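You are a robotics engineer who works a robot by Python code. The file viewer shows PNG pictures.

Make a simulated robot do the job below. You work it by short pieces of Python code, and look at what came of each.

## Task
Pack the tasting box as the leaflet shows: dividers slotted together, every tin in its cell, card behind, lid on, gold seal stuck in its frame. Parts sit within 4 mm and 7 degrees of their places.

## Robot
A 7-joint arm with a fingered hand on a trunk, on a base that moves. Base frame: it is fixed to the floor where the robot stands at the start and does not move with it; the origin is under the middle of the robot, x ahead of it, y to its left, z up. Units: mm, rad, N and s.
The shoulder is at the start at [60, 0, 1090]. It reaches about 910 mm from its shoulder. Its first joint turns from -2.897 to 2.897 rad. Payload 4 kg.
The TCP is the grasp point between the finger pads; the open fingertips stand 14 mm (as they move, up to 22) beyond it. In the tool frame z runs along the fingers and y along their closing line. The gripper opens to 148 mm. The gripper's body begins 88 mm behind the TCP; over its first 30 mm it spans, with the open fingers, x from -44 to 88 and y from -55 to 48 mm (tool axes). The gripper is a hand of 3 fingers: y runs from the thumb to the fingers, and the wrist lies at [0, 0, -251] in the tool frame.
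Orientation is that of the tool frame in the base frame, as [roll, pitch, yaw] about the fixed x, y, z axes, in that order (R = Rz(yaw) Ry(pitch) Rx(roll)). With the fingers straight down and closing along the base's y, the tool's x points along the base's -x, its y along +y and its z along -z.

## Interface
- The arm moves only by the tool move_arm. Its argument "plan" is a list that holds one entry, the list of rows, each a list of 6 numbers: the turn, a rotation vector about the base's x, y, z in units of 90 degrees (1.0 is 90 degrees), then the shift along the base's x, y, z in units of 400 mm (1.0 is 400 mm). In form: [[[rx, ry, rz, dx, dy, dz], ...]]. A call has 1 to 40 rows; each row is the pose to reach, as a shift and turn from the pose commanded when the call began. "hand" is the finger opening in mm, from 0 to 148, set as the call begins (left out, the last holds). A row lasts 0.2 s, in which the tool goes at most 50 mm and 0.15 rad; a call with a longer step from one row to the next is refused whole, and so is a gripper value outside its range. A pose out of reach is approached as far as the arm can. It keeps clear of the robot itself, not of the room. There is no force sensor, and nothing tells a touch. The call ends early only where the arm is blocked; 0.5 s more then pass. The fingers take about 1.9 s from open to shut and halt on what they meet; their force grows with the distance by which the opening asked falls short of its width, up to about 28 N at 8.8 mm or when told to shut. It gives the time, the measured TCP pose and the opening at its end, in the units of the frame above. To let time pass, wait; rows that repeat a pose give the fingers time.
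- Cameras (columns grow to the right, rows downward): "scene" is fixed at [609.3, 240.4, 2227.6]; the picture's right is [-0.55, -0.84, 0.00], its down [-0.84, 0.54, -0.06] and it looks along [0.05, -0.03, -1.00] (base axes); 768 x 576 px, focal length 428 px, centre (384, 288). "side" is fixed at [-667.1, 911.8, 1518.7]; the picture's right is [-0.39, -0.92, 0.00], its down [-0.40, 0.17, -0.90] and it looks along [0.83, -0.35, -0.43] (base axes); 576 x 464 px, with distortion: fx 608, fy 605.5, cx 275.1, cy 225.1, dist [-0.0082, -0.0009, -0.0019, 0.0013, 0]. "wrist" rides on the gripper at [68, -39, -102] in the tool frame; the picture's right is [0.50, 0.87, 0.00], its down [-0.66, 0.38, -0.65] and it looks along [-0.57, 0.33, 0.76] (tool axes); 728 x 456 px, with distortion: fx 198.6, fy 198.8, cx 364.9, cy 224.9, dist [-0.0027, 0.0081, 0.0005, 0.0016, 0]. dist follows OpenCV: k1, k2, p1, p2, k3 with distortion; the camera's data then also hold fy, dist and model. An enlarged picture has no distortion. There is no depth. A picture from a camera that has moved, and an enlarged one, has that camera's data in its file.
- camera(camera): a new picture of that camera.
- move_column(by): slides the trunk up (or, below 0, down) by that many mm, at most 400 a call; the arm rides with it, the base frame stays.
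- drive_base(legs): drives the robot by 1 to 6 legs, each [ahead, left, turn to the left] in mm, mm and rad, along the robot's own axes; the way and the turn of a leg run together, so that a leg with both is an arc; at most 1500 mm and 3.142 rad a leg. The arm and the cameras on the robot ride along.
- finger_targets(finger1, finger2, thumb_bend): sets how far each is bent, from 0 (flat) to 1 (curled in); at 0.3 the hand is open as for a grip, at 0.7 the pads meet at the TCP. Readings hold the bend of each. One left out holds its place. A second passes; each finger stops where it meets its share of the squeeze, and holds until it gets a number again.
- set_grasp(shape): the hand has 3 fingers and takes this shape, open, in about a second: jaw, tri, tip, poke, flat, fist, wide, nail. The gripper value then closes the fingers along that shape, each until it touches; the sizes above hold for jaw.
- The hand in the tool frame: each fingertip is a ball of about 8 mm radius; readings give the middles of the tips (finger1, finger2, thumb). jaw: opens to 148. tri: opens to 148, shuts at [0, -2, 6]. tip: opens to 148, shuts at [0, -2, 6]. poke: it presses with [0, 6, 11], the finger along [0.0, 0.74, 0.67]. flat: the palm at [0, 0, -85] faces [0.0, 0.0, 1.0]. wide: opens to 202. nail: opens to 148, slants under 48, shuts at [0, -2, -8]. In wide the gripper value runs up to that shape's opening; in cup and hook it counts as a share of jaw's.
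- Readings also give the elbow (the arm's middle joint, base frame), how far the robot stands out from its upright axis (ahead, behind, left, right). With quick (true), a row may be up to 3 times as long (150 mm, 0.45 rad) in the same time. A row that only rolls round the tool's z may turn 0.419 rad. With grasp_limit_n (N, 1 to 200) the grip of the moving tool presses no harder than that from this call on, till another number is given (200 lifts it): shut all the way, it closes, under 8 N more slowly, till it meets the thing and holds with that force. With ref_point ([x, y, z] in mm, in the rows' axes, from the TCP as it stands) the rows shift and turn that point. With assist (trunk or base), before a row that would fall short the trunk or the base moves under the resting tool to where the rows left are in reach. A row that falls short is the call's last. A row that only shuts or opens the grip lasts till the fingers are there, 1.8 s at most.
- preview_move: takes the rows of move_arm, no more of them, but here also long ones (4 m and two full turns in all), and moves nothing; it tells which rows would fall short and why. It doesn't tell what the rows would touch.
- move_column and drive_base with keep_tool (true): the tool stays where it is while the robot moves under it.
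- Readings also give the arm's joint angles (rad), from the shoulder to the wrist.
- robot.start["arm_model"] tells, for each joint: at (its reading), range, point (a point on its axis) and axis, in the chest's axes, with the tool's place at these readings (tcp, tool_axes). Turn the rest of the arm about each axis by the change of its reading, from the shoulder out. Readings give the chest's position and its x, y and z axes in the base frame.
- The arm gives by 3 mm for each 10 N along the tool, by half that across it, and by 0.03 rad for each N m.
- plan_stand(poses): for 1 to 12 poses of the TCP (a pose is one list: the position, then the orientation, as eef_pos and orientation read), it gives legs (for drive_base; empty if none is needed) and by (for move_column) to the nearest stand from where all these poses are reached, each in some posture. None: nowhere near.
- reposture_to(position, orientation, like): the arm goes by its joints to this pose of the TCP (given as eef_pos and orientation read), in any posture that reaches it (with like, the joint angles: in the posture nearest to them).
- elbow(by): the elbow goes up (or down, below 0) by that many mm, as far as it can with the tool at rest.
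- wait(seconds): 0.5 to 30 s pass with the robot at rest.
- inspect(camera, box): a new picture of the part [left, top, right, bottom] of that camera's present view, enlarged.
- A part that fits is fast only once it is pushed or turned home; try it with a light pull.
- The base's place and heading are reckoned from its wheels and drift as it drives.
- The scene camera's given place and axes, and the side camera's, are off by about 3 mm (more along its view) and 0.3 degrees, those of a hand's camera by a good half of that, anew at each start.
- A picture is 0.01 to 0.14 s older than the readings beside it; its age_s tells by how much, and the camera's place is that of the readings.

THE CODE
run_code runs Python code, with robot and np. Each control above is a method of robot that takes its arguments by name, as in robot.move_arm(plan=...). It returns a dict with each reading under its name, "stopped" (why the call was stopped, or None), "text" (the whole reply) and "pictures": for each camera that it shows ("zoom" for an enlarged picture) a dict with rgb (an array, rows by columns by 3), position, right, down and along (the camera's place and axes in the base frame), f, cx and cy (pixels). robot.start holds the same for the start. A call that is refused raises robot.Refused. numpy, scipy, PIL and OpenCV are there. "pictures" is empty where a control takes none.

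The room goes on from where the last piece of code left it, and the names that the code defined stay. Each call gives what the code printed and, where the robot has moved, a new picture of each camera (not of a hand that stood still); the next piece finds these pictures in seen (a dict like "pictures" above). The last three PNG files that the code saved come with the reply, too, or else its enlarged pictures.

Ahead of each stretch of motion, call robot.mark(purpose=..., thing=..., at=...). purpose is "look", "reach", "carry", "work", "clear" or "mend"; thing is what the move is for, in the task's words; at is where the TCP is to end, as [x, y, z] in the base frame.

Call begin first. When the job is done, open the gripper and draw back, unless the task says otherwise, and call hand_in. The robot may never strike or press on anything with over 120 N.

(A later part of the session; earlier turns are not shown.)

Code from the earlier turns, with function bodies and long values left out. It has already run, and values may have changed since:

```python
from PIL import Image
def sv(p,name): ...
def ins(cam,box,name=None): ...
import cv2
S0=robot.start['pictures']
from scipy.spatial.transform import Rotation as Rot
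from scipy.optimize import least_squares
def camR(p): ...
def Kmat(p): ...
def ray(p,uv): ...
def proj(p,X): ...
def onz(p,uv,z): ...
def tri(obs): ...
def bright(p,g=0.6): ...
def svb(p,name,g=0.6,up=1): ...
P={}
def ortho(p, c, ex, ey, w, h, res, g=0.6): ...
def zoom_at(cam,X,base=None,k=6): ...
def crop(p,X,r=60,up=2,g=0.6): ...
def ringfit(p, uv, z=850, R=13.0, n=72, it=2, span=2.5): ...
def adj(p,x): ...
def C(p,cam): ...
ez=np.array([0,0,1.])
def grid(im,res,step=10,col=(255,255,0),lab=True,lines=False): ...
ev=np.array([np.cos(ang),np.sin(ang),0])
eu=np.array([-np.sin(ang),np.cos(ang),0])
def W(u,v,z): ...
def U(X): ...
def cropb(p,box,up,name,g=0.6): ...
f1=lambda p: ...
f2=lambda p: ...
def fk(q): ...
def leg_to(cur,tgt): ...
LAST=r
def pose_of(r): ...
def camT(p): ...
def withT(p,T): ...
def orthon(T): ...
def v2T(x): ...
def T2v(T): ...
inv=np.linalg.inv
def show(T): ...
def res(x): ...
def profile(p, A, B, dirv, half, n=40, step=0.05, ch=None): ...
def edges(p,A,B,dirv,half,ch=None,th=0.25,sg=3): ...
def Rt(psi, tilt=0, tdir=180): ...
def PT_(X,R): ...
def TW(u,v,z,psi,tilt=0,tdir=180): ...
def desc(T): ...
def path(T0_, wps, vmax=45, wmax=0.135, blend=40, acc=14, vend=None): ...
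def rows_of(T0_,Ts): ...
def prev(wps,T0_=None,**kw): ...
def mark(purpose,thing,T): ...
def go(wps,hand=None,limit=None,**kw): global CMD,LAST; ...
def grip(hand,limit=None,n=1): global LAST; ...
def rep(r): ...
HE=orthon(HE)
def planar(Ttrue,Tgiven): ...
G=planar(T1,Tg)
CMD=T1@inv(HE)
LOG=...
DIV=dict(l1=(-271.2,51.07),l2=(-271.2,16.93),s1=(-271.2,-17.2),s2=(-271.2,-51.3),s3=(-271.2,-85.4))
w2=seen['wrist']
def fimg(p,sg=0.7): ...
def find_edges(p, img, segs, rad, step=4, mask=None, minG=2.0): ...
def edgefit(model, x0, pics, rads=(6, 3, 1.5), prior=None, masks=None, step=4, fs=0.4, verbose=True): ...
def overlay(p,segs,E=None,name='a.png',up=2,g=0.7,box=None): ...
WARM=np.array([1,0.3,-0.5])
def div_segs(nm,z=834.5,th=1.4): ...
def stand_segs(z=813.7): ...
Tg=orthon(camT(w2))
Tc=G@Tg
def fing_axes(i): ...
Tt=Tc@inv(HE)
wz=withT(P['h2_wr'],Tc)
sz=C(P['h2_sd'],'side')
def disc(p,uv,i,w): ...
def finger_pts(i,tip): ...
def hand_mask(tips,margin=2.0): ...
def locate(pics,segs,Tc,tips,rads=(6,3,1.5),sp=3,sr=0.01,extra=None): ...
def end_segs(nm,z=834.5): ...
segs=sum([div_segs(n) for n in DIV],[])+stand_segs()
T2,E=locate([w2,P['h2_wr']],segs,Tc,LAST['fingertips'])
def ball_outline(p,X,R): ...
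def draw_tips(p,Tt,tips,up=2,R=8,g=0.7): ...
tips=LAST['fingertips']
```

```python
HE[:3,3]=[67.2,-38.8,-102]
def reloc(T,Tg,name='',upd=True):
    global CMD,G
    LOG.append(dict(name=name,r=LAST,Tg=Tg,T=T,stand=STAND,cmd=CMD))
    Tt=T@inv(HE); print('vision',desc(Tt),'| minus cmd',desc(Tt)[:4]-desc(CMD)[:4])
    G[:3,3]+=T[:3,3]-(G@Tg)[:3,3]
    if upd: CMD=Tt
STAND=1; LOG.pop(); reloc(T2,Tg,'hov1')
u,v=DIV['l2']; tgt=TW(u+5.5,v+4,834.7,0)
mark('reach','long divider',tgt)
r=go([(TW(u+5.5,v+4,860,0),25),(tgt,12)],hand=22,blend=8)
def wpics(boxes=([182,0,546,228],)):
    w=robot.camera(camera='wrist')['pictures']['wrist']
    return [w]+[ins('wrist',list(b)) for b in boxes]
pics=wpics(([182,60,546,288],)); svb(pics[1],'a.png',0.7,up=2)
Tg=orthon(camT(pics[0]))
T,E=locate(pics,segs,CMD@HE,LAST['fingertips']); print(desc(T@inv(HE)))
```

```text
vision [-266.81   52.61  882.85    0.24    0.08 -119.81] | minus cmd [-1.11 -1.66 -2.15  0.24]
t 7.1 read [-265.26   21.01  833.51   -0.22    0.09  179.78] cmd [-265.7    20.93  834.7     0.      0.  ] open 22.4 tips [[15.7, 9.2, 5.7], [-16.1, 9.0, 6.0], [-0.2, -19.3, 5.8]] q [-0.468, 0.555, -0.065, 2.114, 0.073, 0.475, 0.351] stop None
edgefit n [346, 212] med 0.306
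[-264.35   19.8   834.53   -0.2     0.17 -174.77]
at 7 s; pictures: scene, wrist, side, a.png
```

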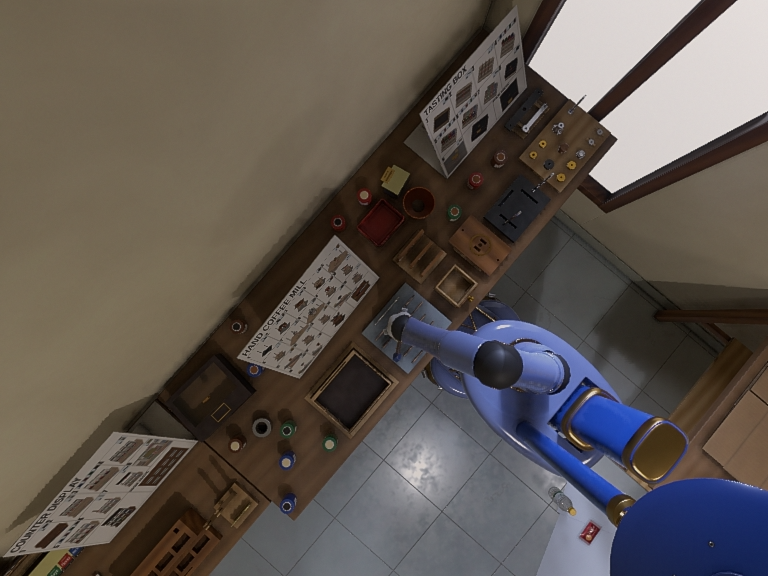

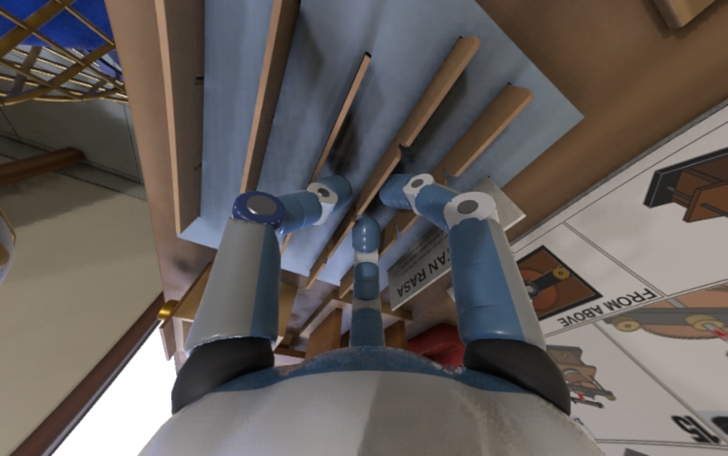

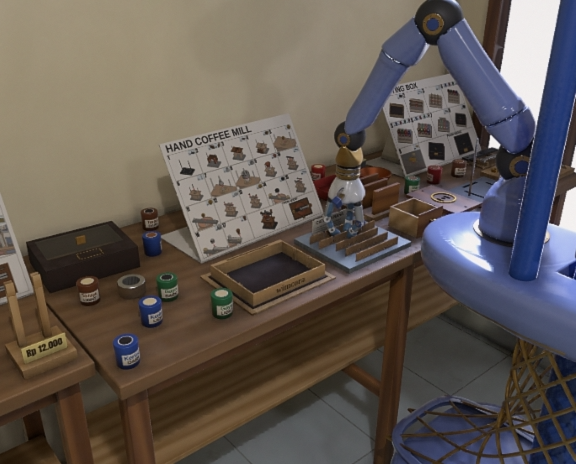

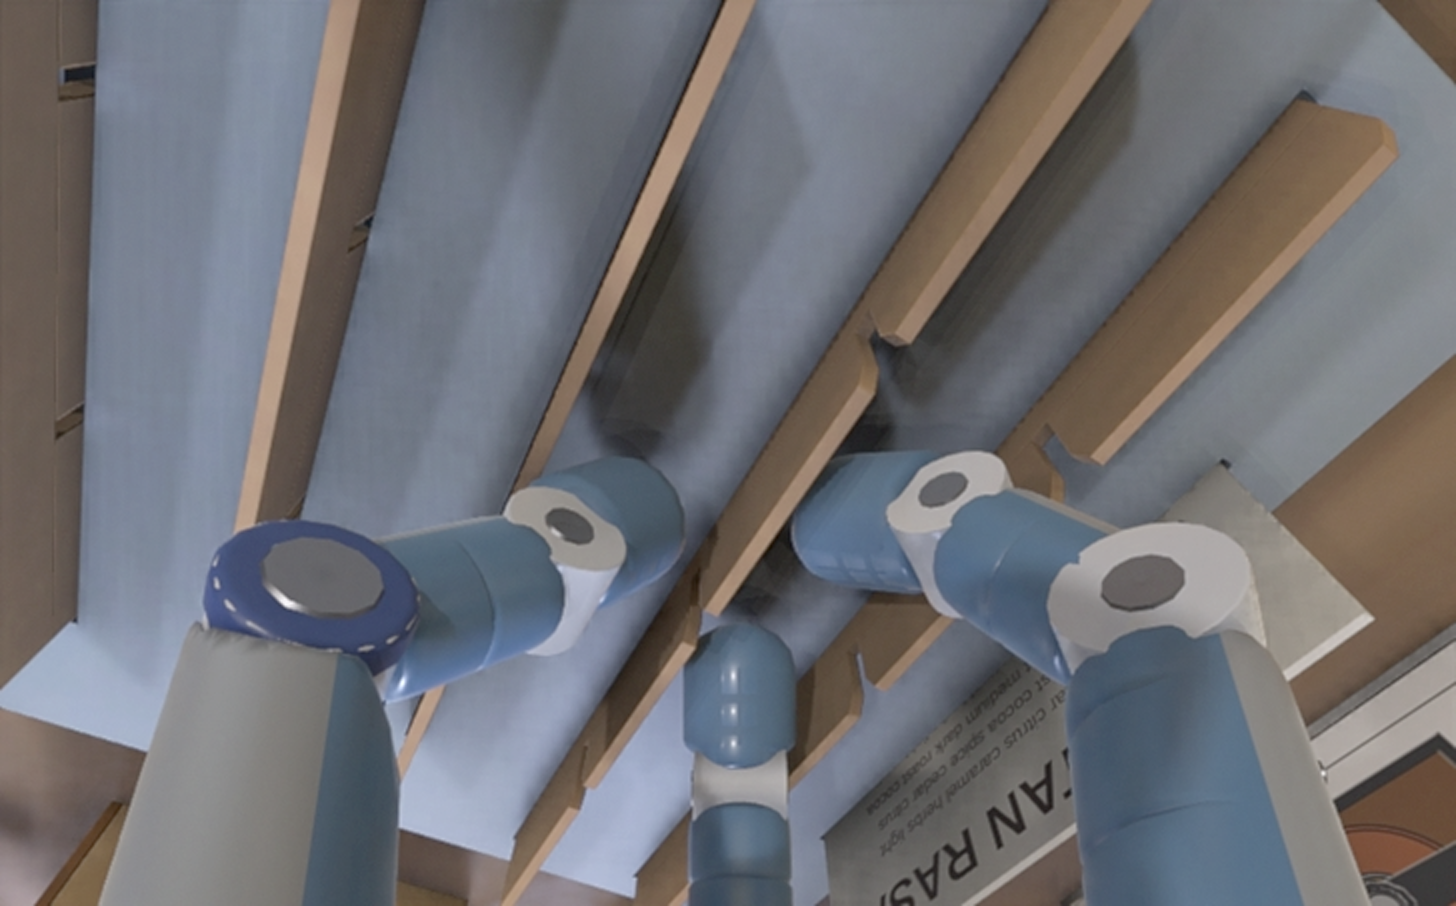

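```python
reloc(T,Tg,'l2pre',upd=True)
r=grip(0)
pics=wpics(([182,60,546,288],)); svb(pics[1],'a.png',0.7,up=2)
T,E=locate(pics,sum([div_segs(n) for n in DIV if n!='l2'],[])+stand_segs(),CMD@HE,LAST['fingertips']); print(desc(T@inv(HE)))
```

```text
vision [-264.35   19.8   834.53   -0.2     0.17 -174.77] | minus cmd [ 1.35 -1.13 -0.17 -0.2 ]
t 8.4 read [-265.82   20.34  835.13   -0.22    0.09  179.78] cmd [-264.35   19.8   834.53   -0.2     0.17] open 0.9 tips [[5.9, 5.6, 4.9], [-6.2, 3.7, 5.2], [0.2, -9.3, 5.8]] q [-0.468, 0.553, -0.065, 2.112, 0.073, 0.476, 0.351] stop None
edgefit n [278, 141] med 0.31
[-264.24   20.09  835.11   -0.18    0.2  -170.42]
at 8 s; pictures: scene, wrist, side, a.png
```

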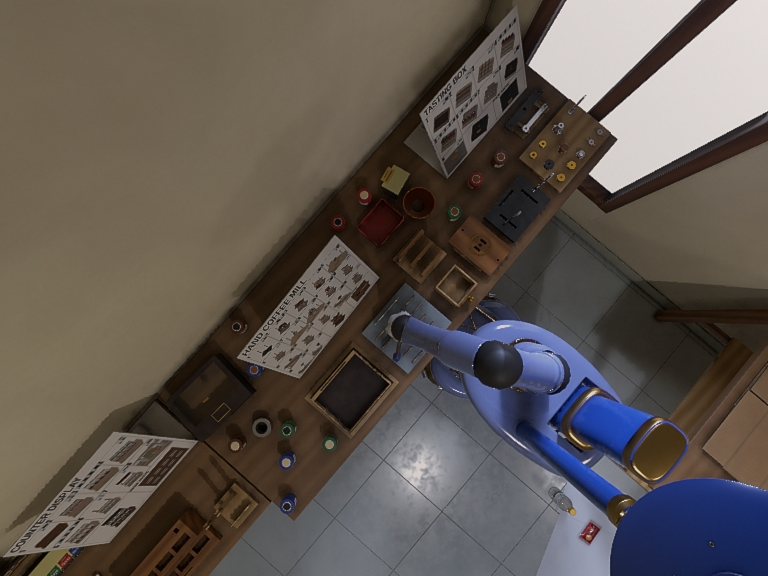

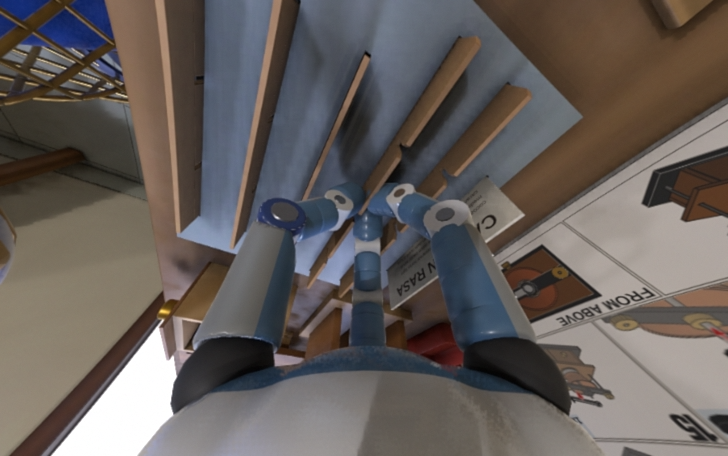

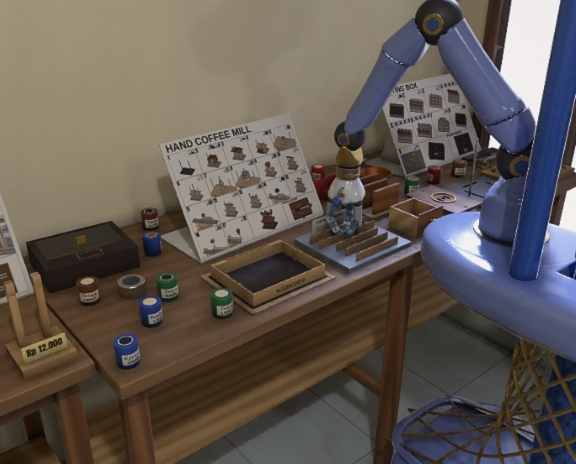

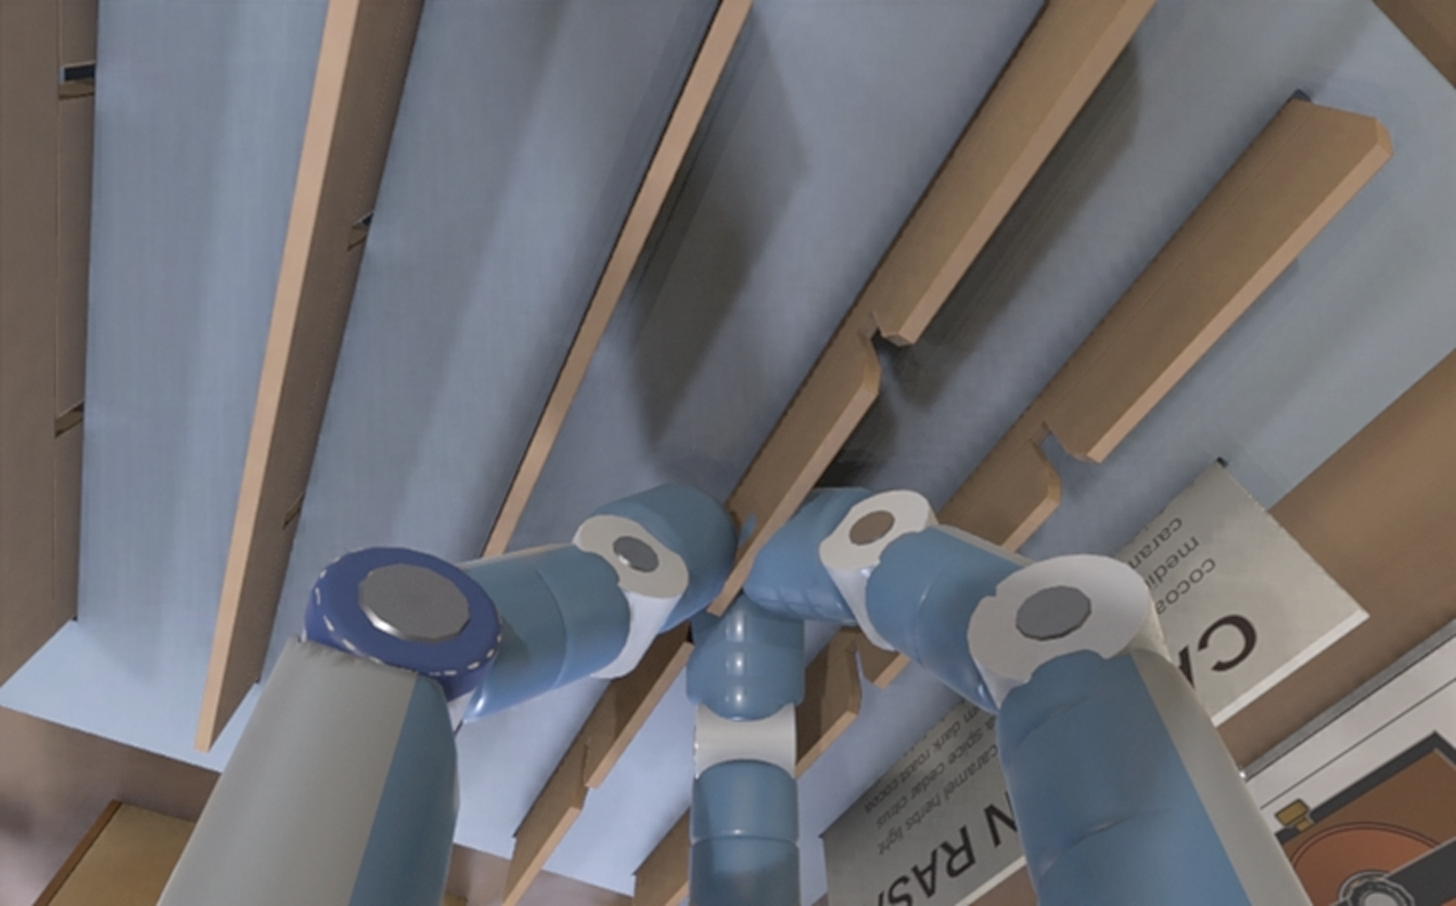

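```python
Tg=orthon(camT(pics[0])); reloc(T,Tg,'l2grip',upd=False)
def plate_segs(Tp,kind,H=29.0,th=1.4,side=None):
    # plate frame: origin top centre, x along, y across, z up
    f=lambda x,y,z:Tp[:3,:3]@np.array([x,y,z])+Tp[:3,3]; X_,Y_,Z_=Tp[:3,0],Tp[:3,1],Tp[:3,2]
    spans=[(-96,-55),(-47,-4),(4,47),(55,96)] if kind=='l' else [(-73,73)]
    S=[]
    for a_,b_ in spans: S+=[(f(a_,th,0),f(b_,th,0),None),(f(a_,-th,0),f(b_,-th,0),None)]
    return S
def PW(u,v,z,psi=0):
    a=np.radians(psi); y=np.cos(a)*ev+np.sin(a)*eu; return PT_(W(u,v,z),np.c_[np.cross(y,ez),y,ez])
INH=inv(T@inv(HE))@PW(*DIV['l2'],834.5); print(show(INH))
mark('carry','long divider',TW(6,28.5,835,0))
up=CMD.copy(); up[2,3]+=22
r=go([(up,10)])
pics=wpics(([250,10,530,186],[230,180,412,294])); svb(pics[1],'a.png',0.7,up=2); svb(pics[2],'b.png',0.7,up=2)
P['sd1']=zoom_at('side',CMD[:3,3]); svb(P['sd1'],'c.png',0.7,up=2)
```

```text
vision [-264.24   20.09  835.11   -0.18    0.2  -170.42] | minus cmd [0.12 0.29 0.58 0.01]
[ -6.97  -3.14   0.59   0.29 179.97   0.31]
t 9.5 read [-265.84   20.54  855.22   -0.22    0.09  179.78] cmd [-264.35   19.8   856.53   -0.2     0.17] open 1.9 tips [[5.6, 4.1, 4.8], [-5.2, 4.6, 5.3], [0.2, -7.8, 4.4]] q [-0.473, 0.501, -0.072, 2.108, 0.066, 0.532, 0.354] stop None
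at 9 s; pictures: scene, wrist, side, a.png, b.png, c.png
```

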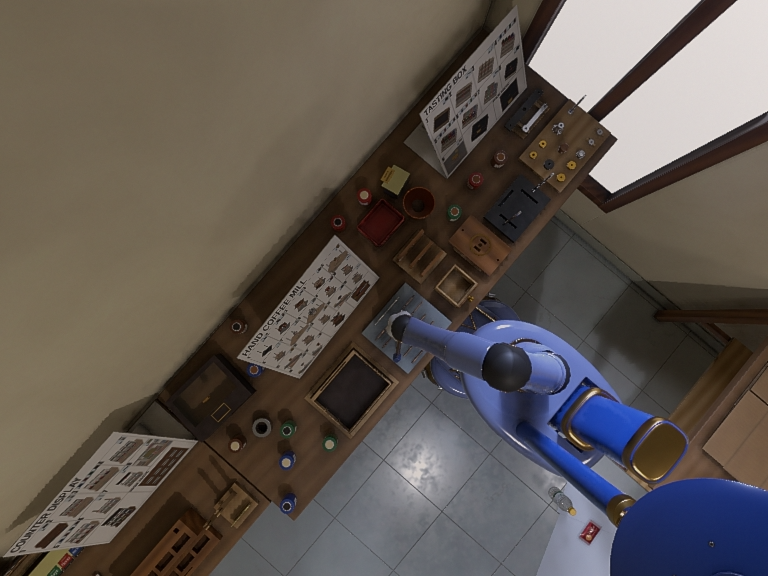

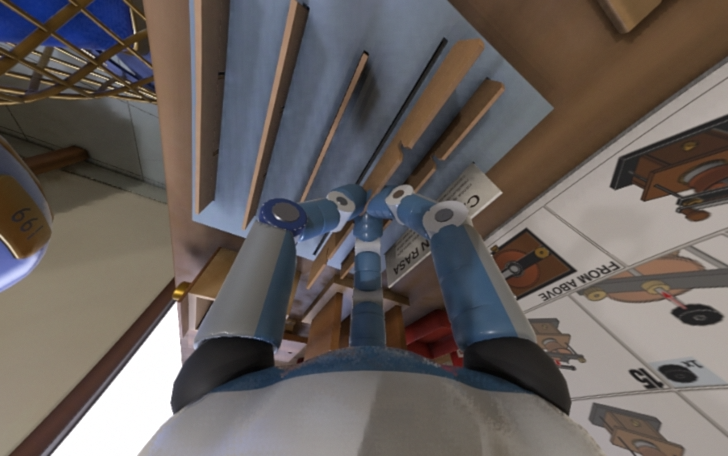

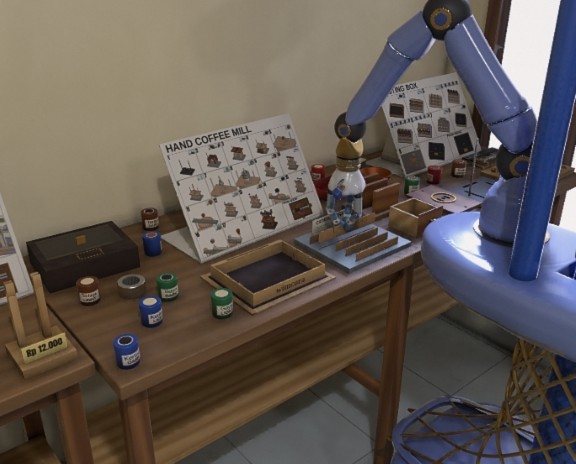

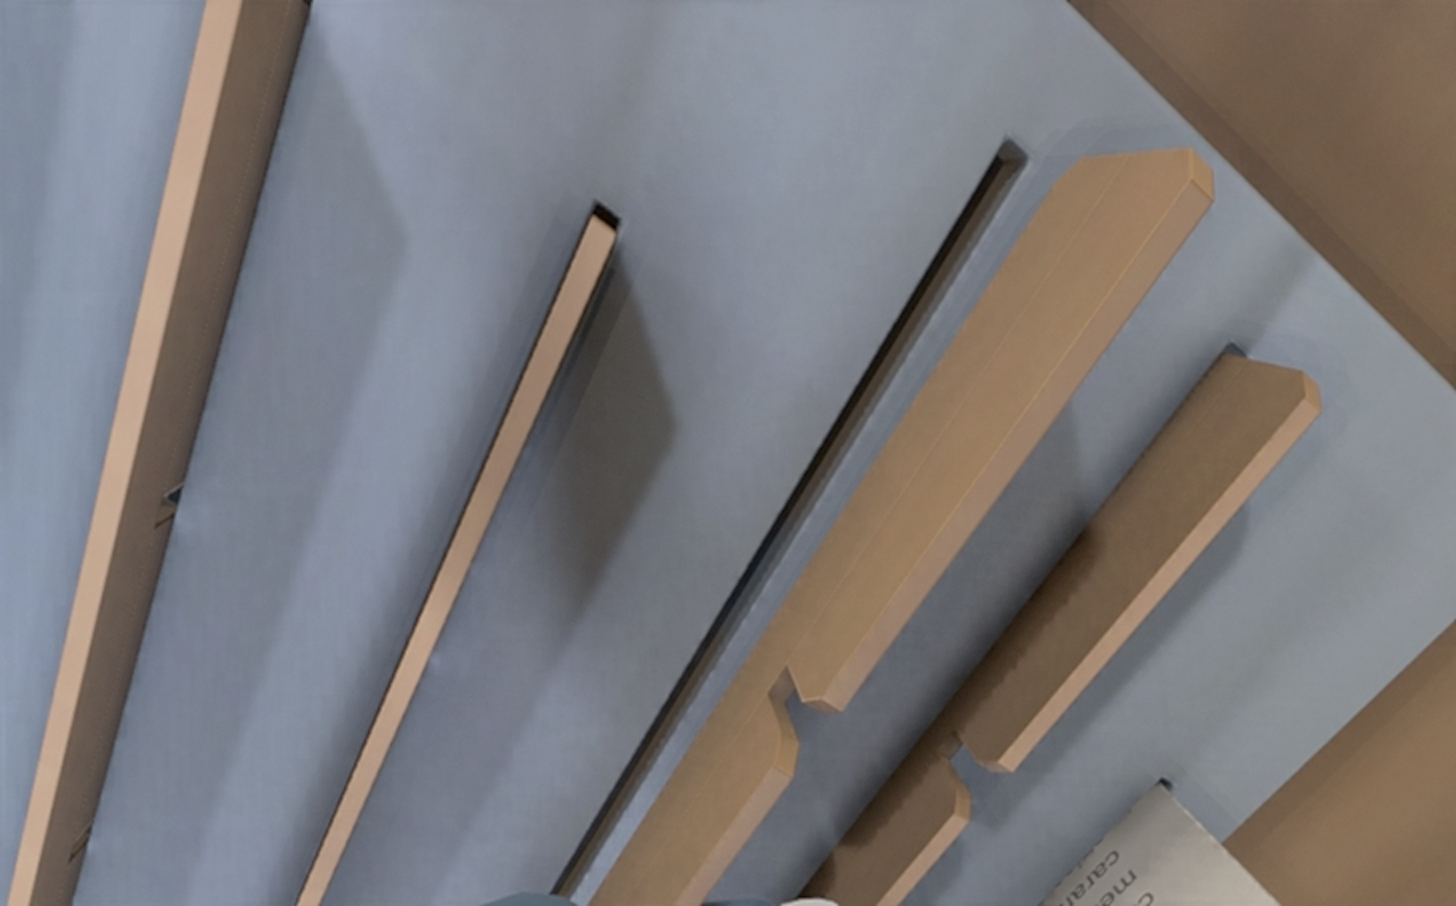

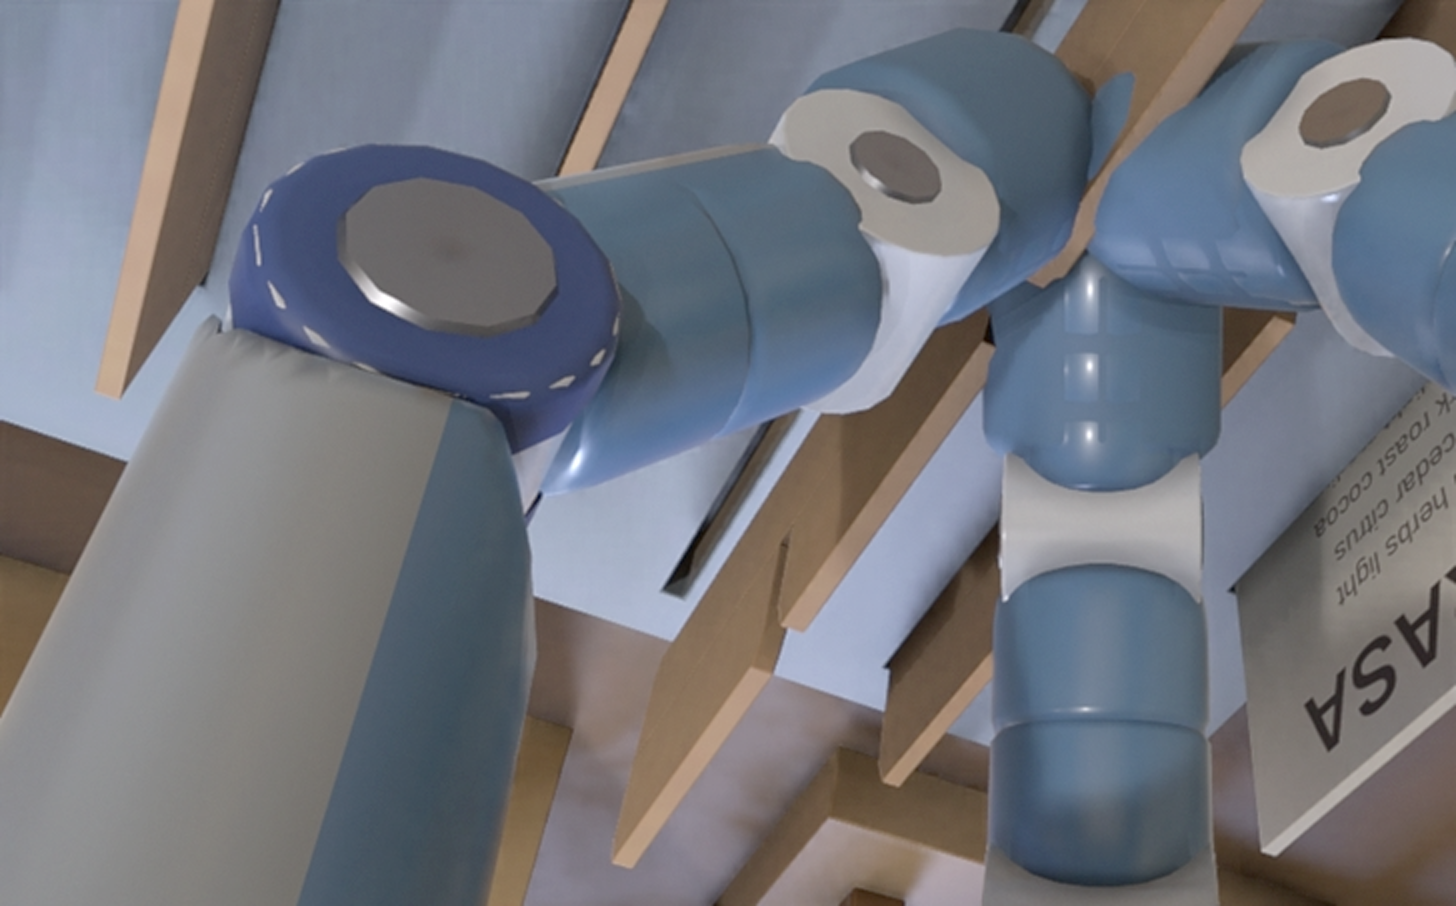

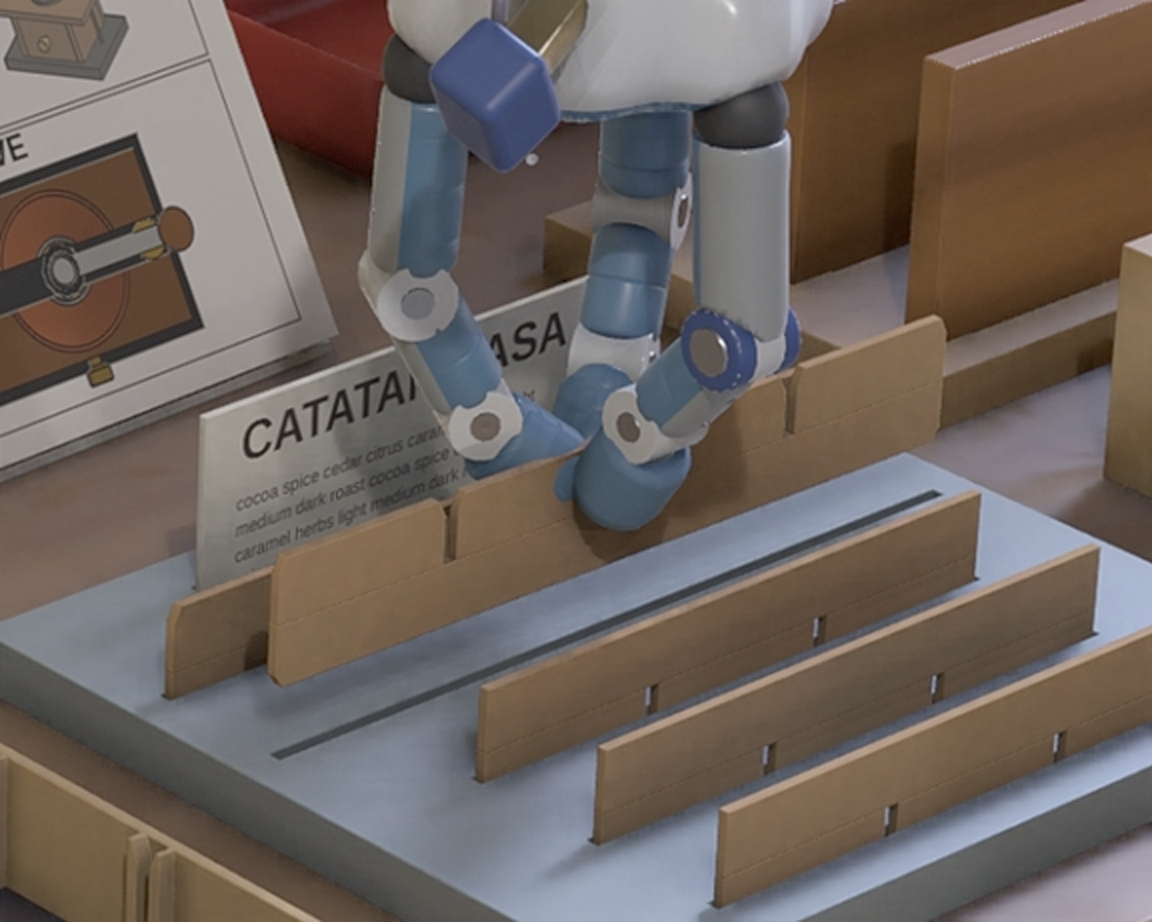

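```python
def plate_segs(Tp,kind,H=29.0,L=99.2,th=1.4,side=1):
    # plate frame: origin top centre, x along, y across, z up; side: sign of y of the face seen
    f=lambda x,y,z:Tp[:3,:3]@np.array([x,y,z])+Tp[:3,3]; X_,Y_,Z_=Tp[:3,0],Tp[:3,1],Tp[:3,2]; y=side*th; S=[]
    if kind=='l':
        for a_,b_ in [(-96,-55),(-47,-16),(16,47),(55,96)]:
            S+=[(f(a_,-y,0),f(b_,-y,0),(side*Y_,WARM))]
        S+=[(f(-96,y,-H),f(-16,y,-H),(Z_,WARM)),(f(16,y,-H),f(96,y,-H),(Z_,WARM))]
        S+=[(f(s_*L,y,-5),f(s_*L,y,-H+3),(-s_*X_,WARM)) for s_ in (1,-1)]
        S+=[(f(s_*L,y,-5),f(s_*L,y,-H+3),(-s_*X_,WARM)) for s_ in (1,-1)]
    return S
Tg=orthon(camT(pics[0])); stat=sum([div_segs(n) for n in DIV if n!='l2'],[])+stand_segs()
T,E=locate(pics[:2],stat,CMD@HE,LAST['fingertips']); Tt=T@inv(HE); print(desc(Tt))
sd1=C(P['sd1'],'side'); m=hand_mask(LAST['fingertips'])(T)
def model(x):
    return [withT(p,T) for p in pics]+[sd1],plate_segs(Tt@INH@v2T(x[:6]),'l',H=29+x[6],L=99.2+x[7],side=-1)
x,E,s=edgefit(model,np.r_[0,0,0,-0.1,0,0,0,0],pics+[sd1],rads=(10,5,2.5,1.5),masks=[m,m,m,None],prior=lambda x:0.2*x/np.array([3,3,3,0.3,0.1,0.1,3,1]))
print(x[:3],np.degrees(x[3:6]),x[6:])
cs_,sg=model(x); overlay(cs_[1],sg,E[1],'a.png'); overlay(cs_[2],sg,E[2],'b.png'); overlay(cs_[3],sg,E[3],'c.png')
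```

```text
edgefit n [294, 134] med 0.273
[-264.34   20.81  856.41   -0.21    0.24 -172.72]
edgefit n [63, 19, 24, 80] med 0.266
[-4.95  0.14  3.09] [-9.39  0.69  0.29] [-2.05  1.27]
at 9 s; pictures: a.png, b.png, c.png
```

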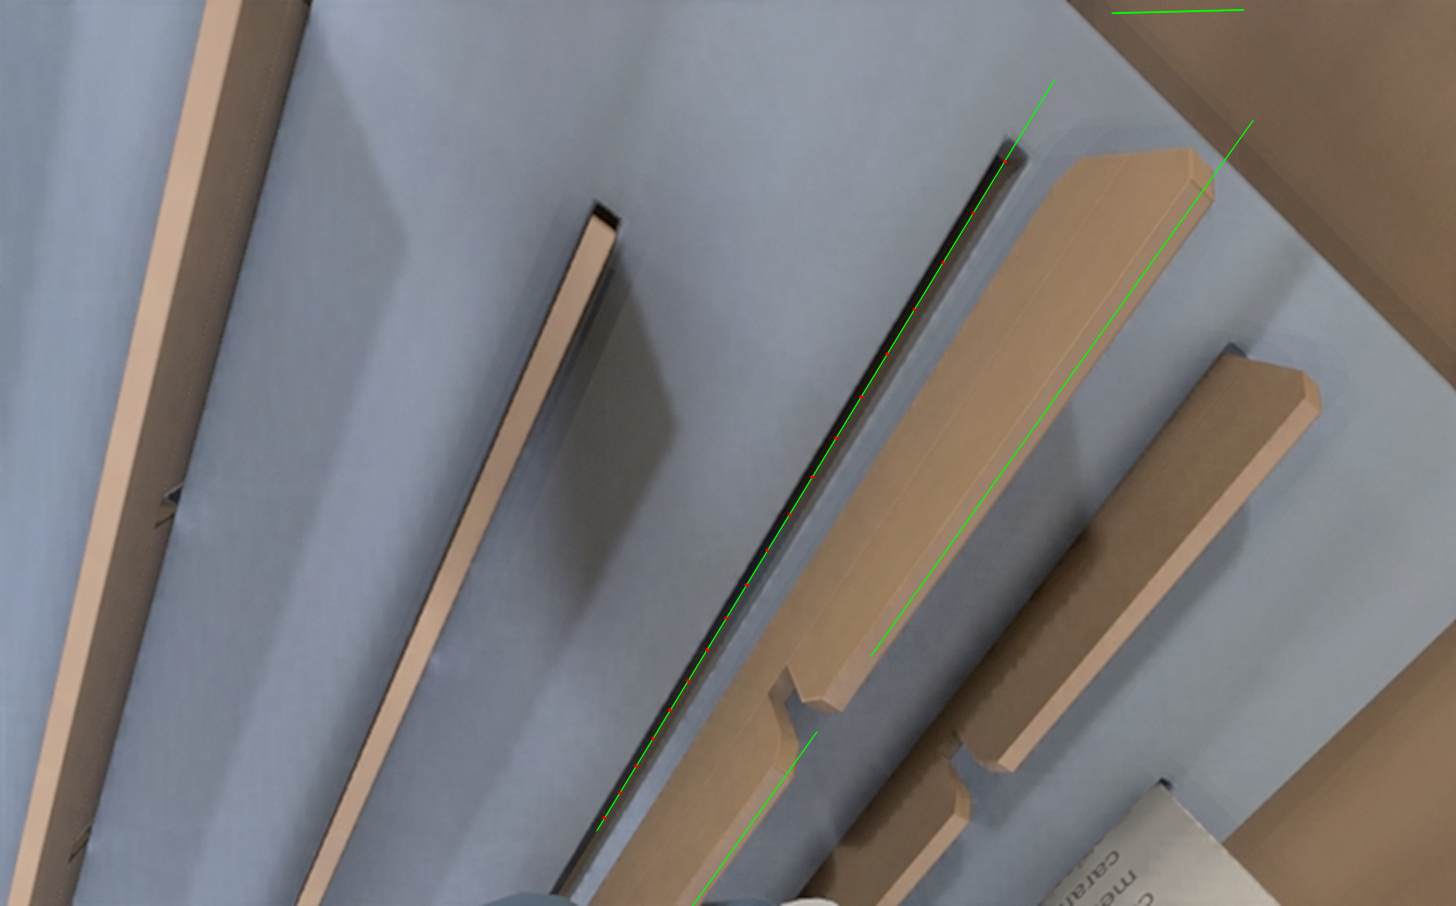

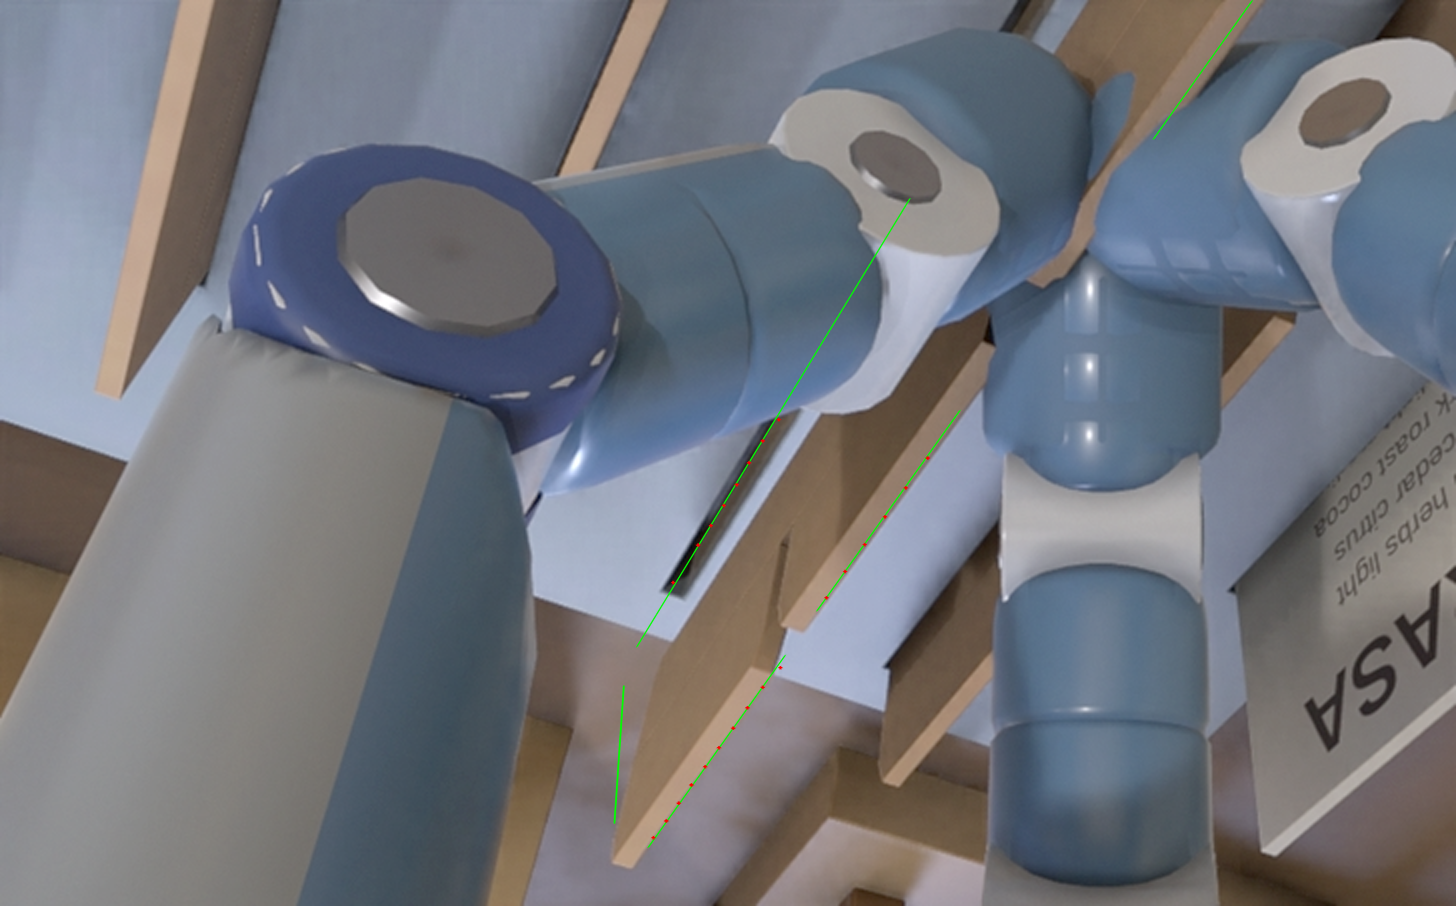

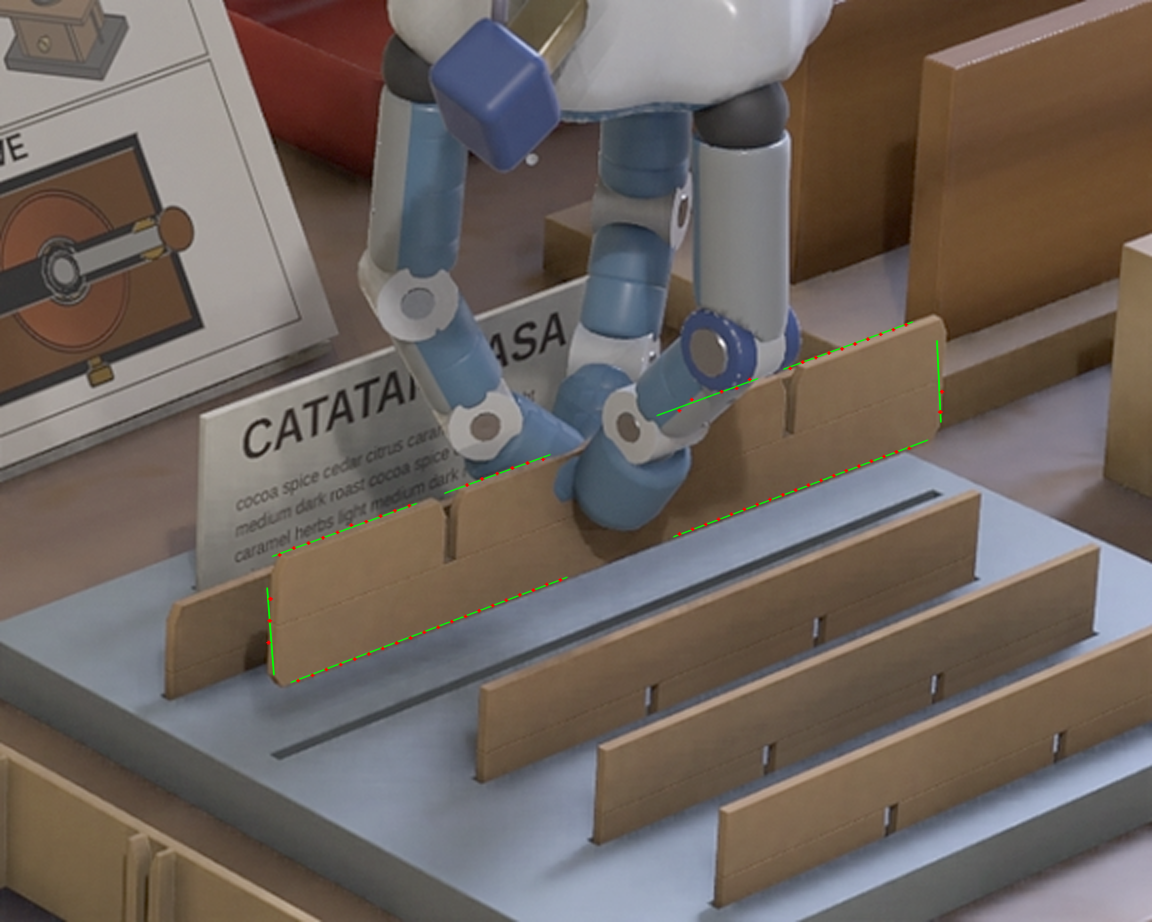

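```python
h=lambda p:((p[0]+0.5)/2-0.5,(p[1]+0.5)/2-0.5)
# plate x runs toward -u (to the right)
def pts_model(x):
    H,L,c1,c2,c3,th=x[6:12]; y=-th
    return [(1,(-L+c1,y,0),(1190,180)),(1,(-L+c1,-y,0),(1214,199)),(1,(-L,y,-c2),(1192,149)),(1,(-L,y,-H+c3),(1083,157)),(1,(-L+c3,y,-H),(1057,175)),
      (1,(-50.85-3.6,y,0),(806,703)),(1,(-50.85-3.6,-y,0),(838,713)),(1,(-50.85+3.6,y,0),(775,767)),(1,(-50.85+3.6,-y,0),(793,778)),
      (2,(L-c1,y,0),(612,862)),(2,(L-c1,-y,0),(631,867)),(2,(50.85-3.6,y,0),(785,627)),(2,(50.85+3.6,y,0),(755,667)),(2,(L-c3,y,-H),(667,650)),
      (3,(-L+c1,y,0),(283,558)),(3,(-L,y,-c2),(274,573)),(3,(-L,y,-H+c3),(273,678)),(3,(-L+c3,y,-H),(283,686)),(3,(L-c1,y,0),(937,319)),(3,(L,y,-H+c3),(941,428)),(3,(L-c3,y,-H),(931,438))]
CS=[withT(p,T) for p in pics]+[sd1]
def res(x):
    Tp=Tt@INH@v2T(x[:6]); return np.concatenate([proj(CS[j],(Tp@np.r_[X,1])[:3])-h(q) for j,X,q in pts_model(x)])
s=least_squares(res,np.r_[np.zeros(6),29,99.2,2,4,2,1.4],loss='soft_l1',x_scale='jac'); x=s.x
print(x[:3],np.degrees(x[3:6]),x[6:]); print(s.fun.reshape(-1,2).T)
```

```text
[0.57 1.47 1.42] [-0.19  0.64 -0.12] [29.21 99.72  1.99  3.64  2.09  1.09]
[[ 1.15 -0.75  0.77 -0.38  0.15  6.91 -0.16  0.12 -0.15  1.52  0.85 -1.67 -0.38 -1.64  1.96  2.57  1.05 -0.41  1.58 -1.87 -0.44]
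 [-0.35  0.17 -0.41 -0.31  4.14  0.33  0.96 -0.3  -0.6   0.13  0.07  0.36 -0.35  6.18  0.22  1.97  0.43 -0.48  0.99  1.01  1.47]]
at 9 s; pictures: none, as the robot has not moved
```

```python
RB=np.array([1,0,-1.0])
def plate_segs(Tp,kind,H=29.0,L=99.2,th=1.3,side=1,pol=RB):
    f=lambda x,y,z:Tp[:3,:3]@np.array([x,y,z])+Tp[:3,3]; X_,Y_,Z_=Tp[:3,0],Tp[:3,1],Tp[:3,2]; y=side*th; S=[]
    pp=lambda d:None if pol is None else (d,pol)
    if kind=='l':
        for a_,b_ in [(-96,-56),(-46,-16),(16,46),(56,96)]: S+=[(f(a_,-y,0),f(b_,-y,0),pp(side*Y_))]
        S+=[(f(-95,y,-H),f(-16,y,-H),pp(Z_)),(f(16,y,-H),f(95,y,-H),pp(Z_))]
        S+=[(f(s_*L,y,-5),f(s_*L,y,-H+4),pp(-s_*X_)) for s_ in (1,-1)]*3
    return S
def model(xx):
    return CS[:3],plate_segs(Tt@INH@v2T(xx[:6]),'l',H=29+xx[6],L=99.2+xx[7],side=-1)
x2,E,s=edgefit(model,np.r_[x[:6],0.2,0.3],pics,rads=(5,2.5,1.5),masks=[m,m,m],prior=lambda x:0.2*x/np.array([3,3,3,0.3,0.1,0.1,0.3,0.3]))
print(x2[:3],np.degrees(x2[3:6]),x2[6:])
cs_,sg=model(x2); overlay(cs_[1],sg,E[1],'a.png'); overlay(cs_[2],sg,E[2],'b.png'); overlay(CS[3],sg,None,'c.png')
```

```text
edgefit n [91, 47, 44] med 0.167
[0.39 0.91 2.39] [ 0.42  0.82 -0.1 ] [ 0.9  -0.09]
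at 9 s; pictures: a.png, b.png, c.png
```

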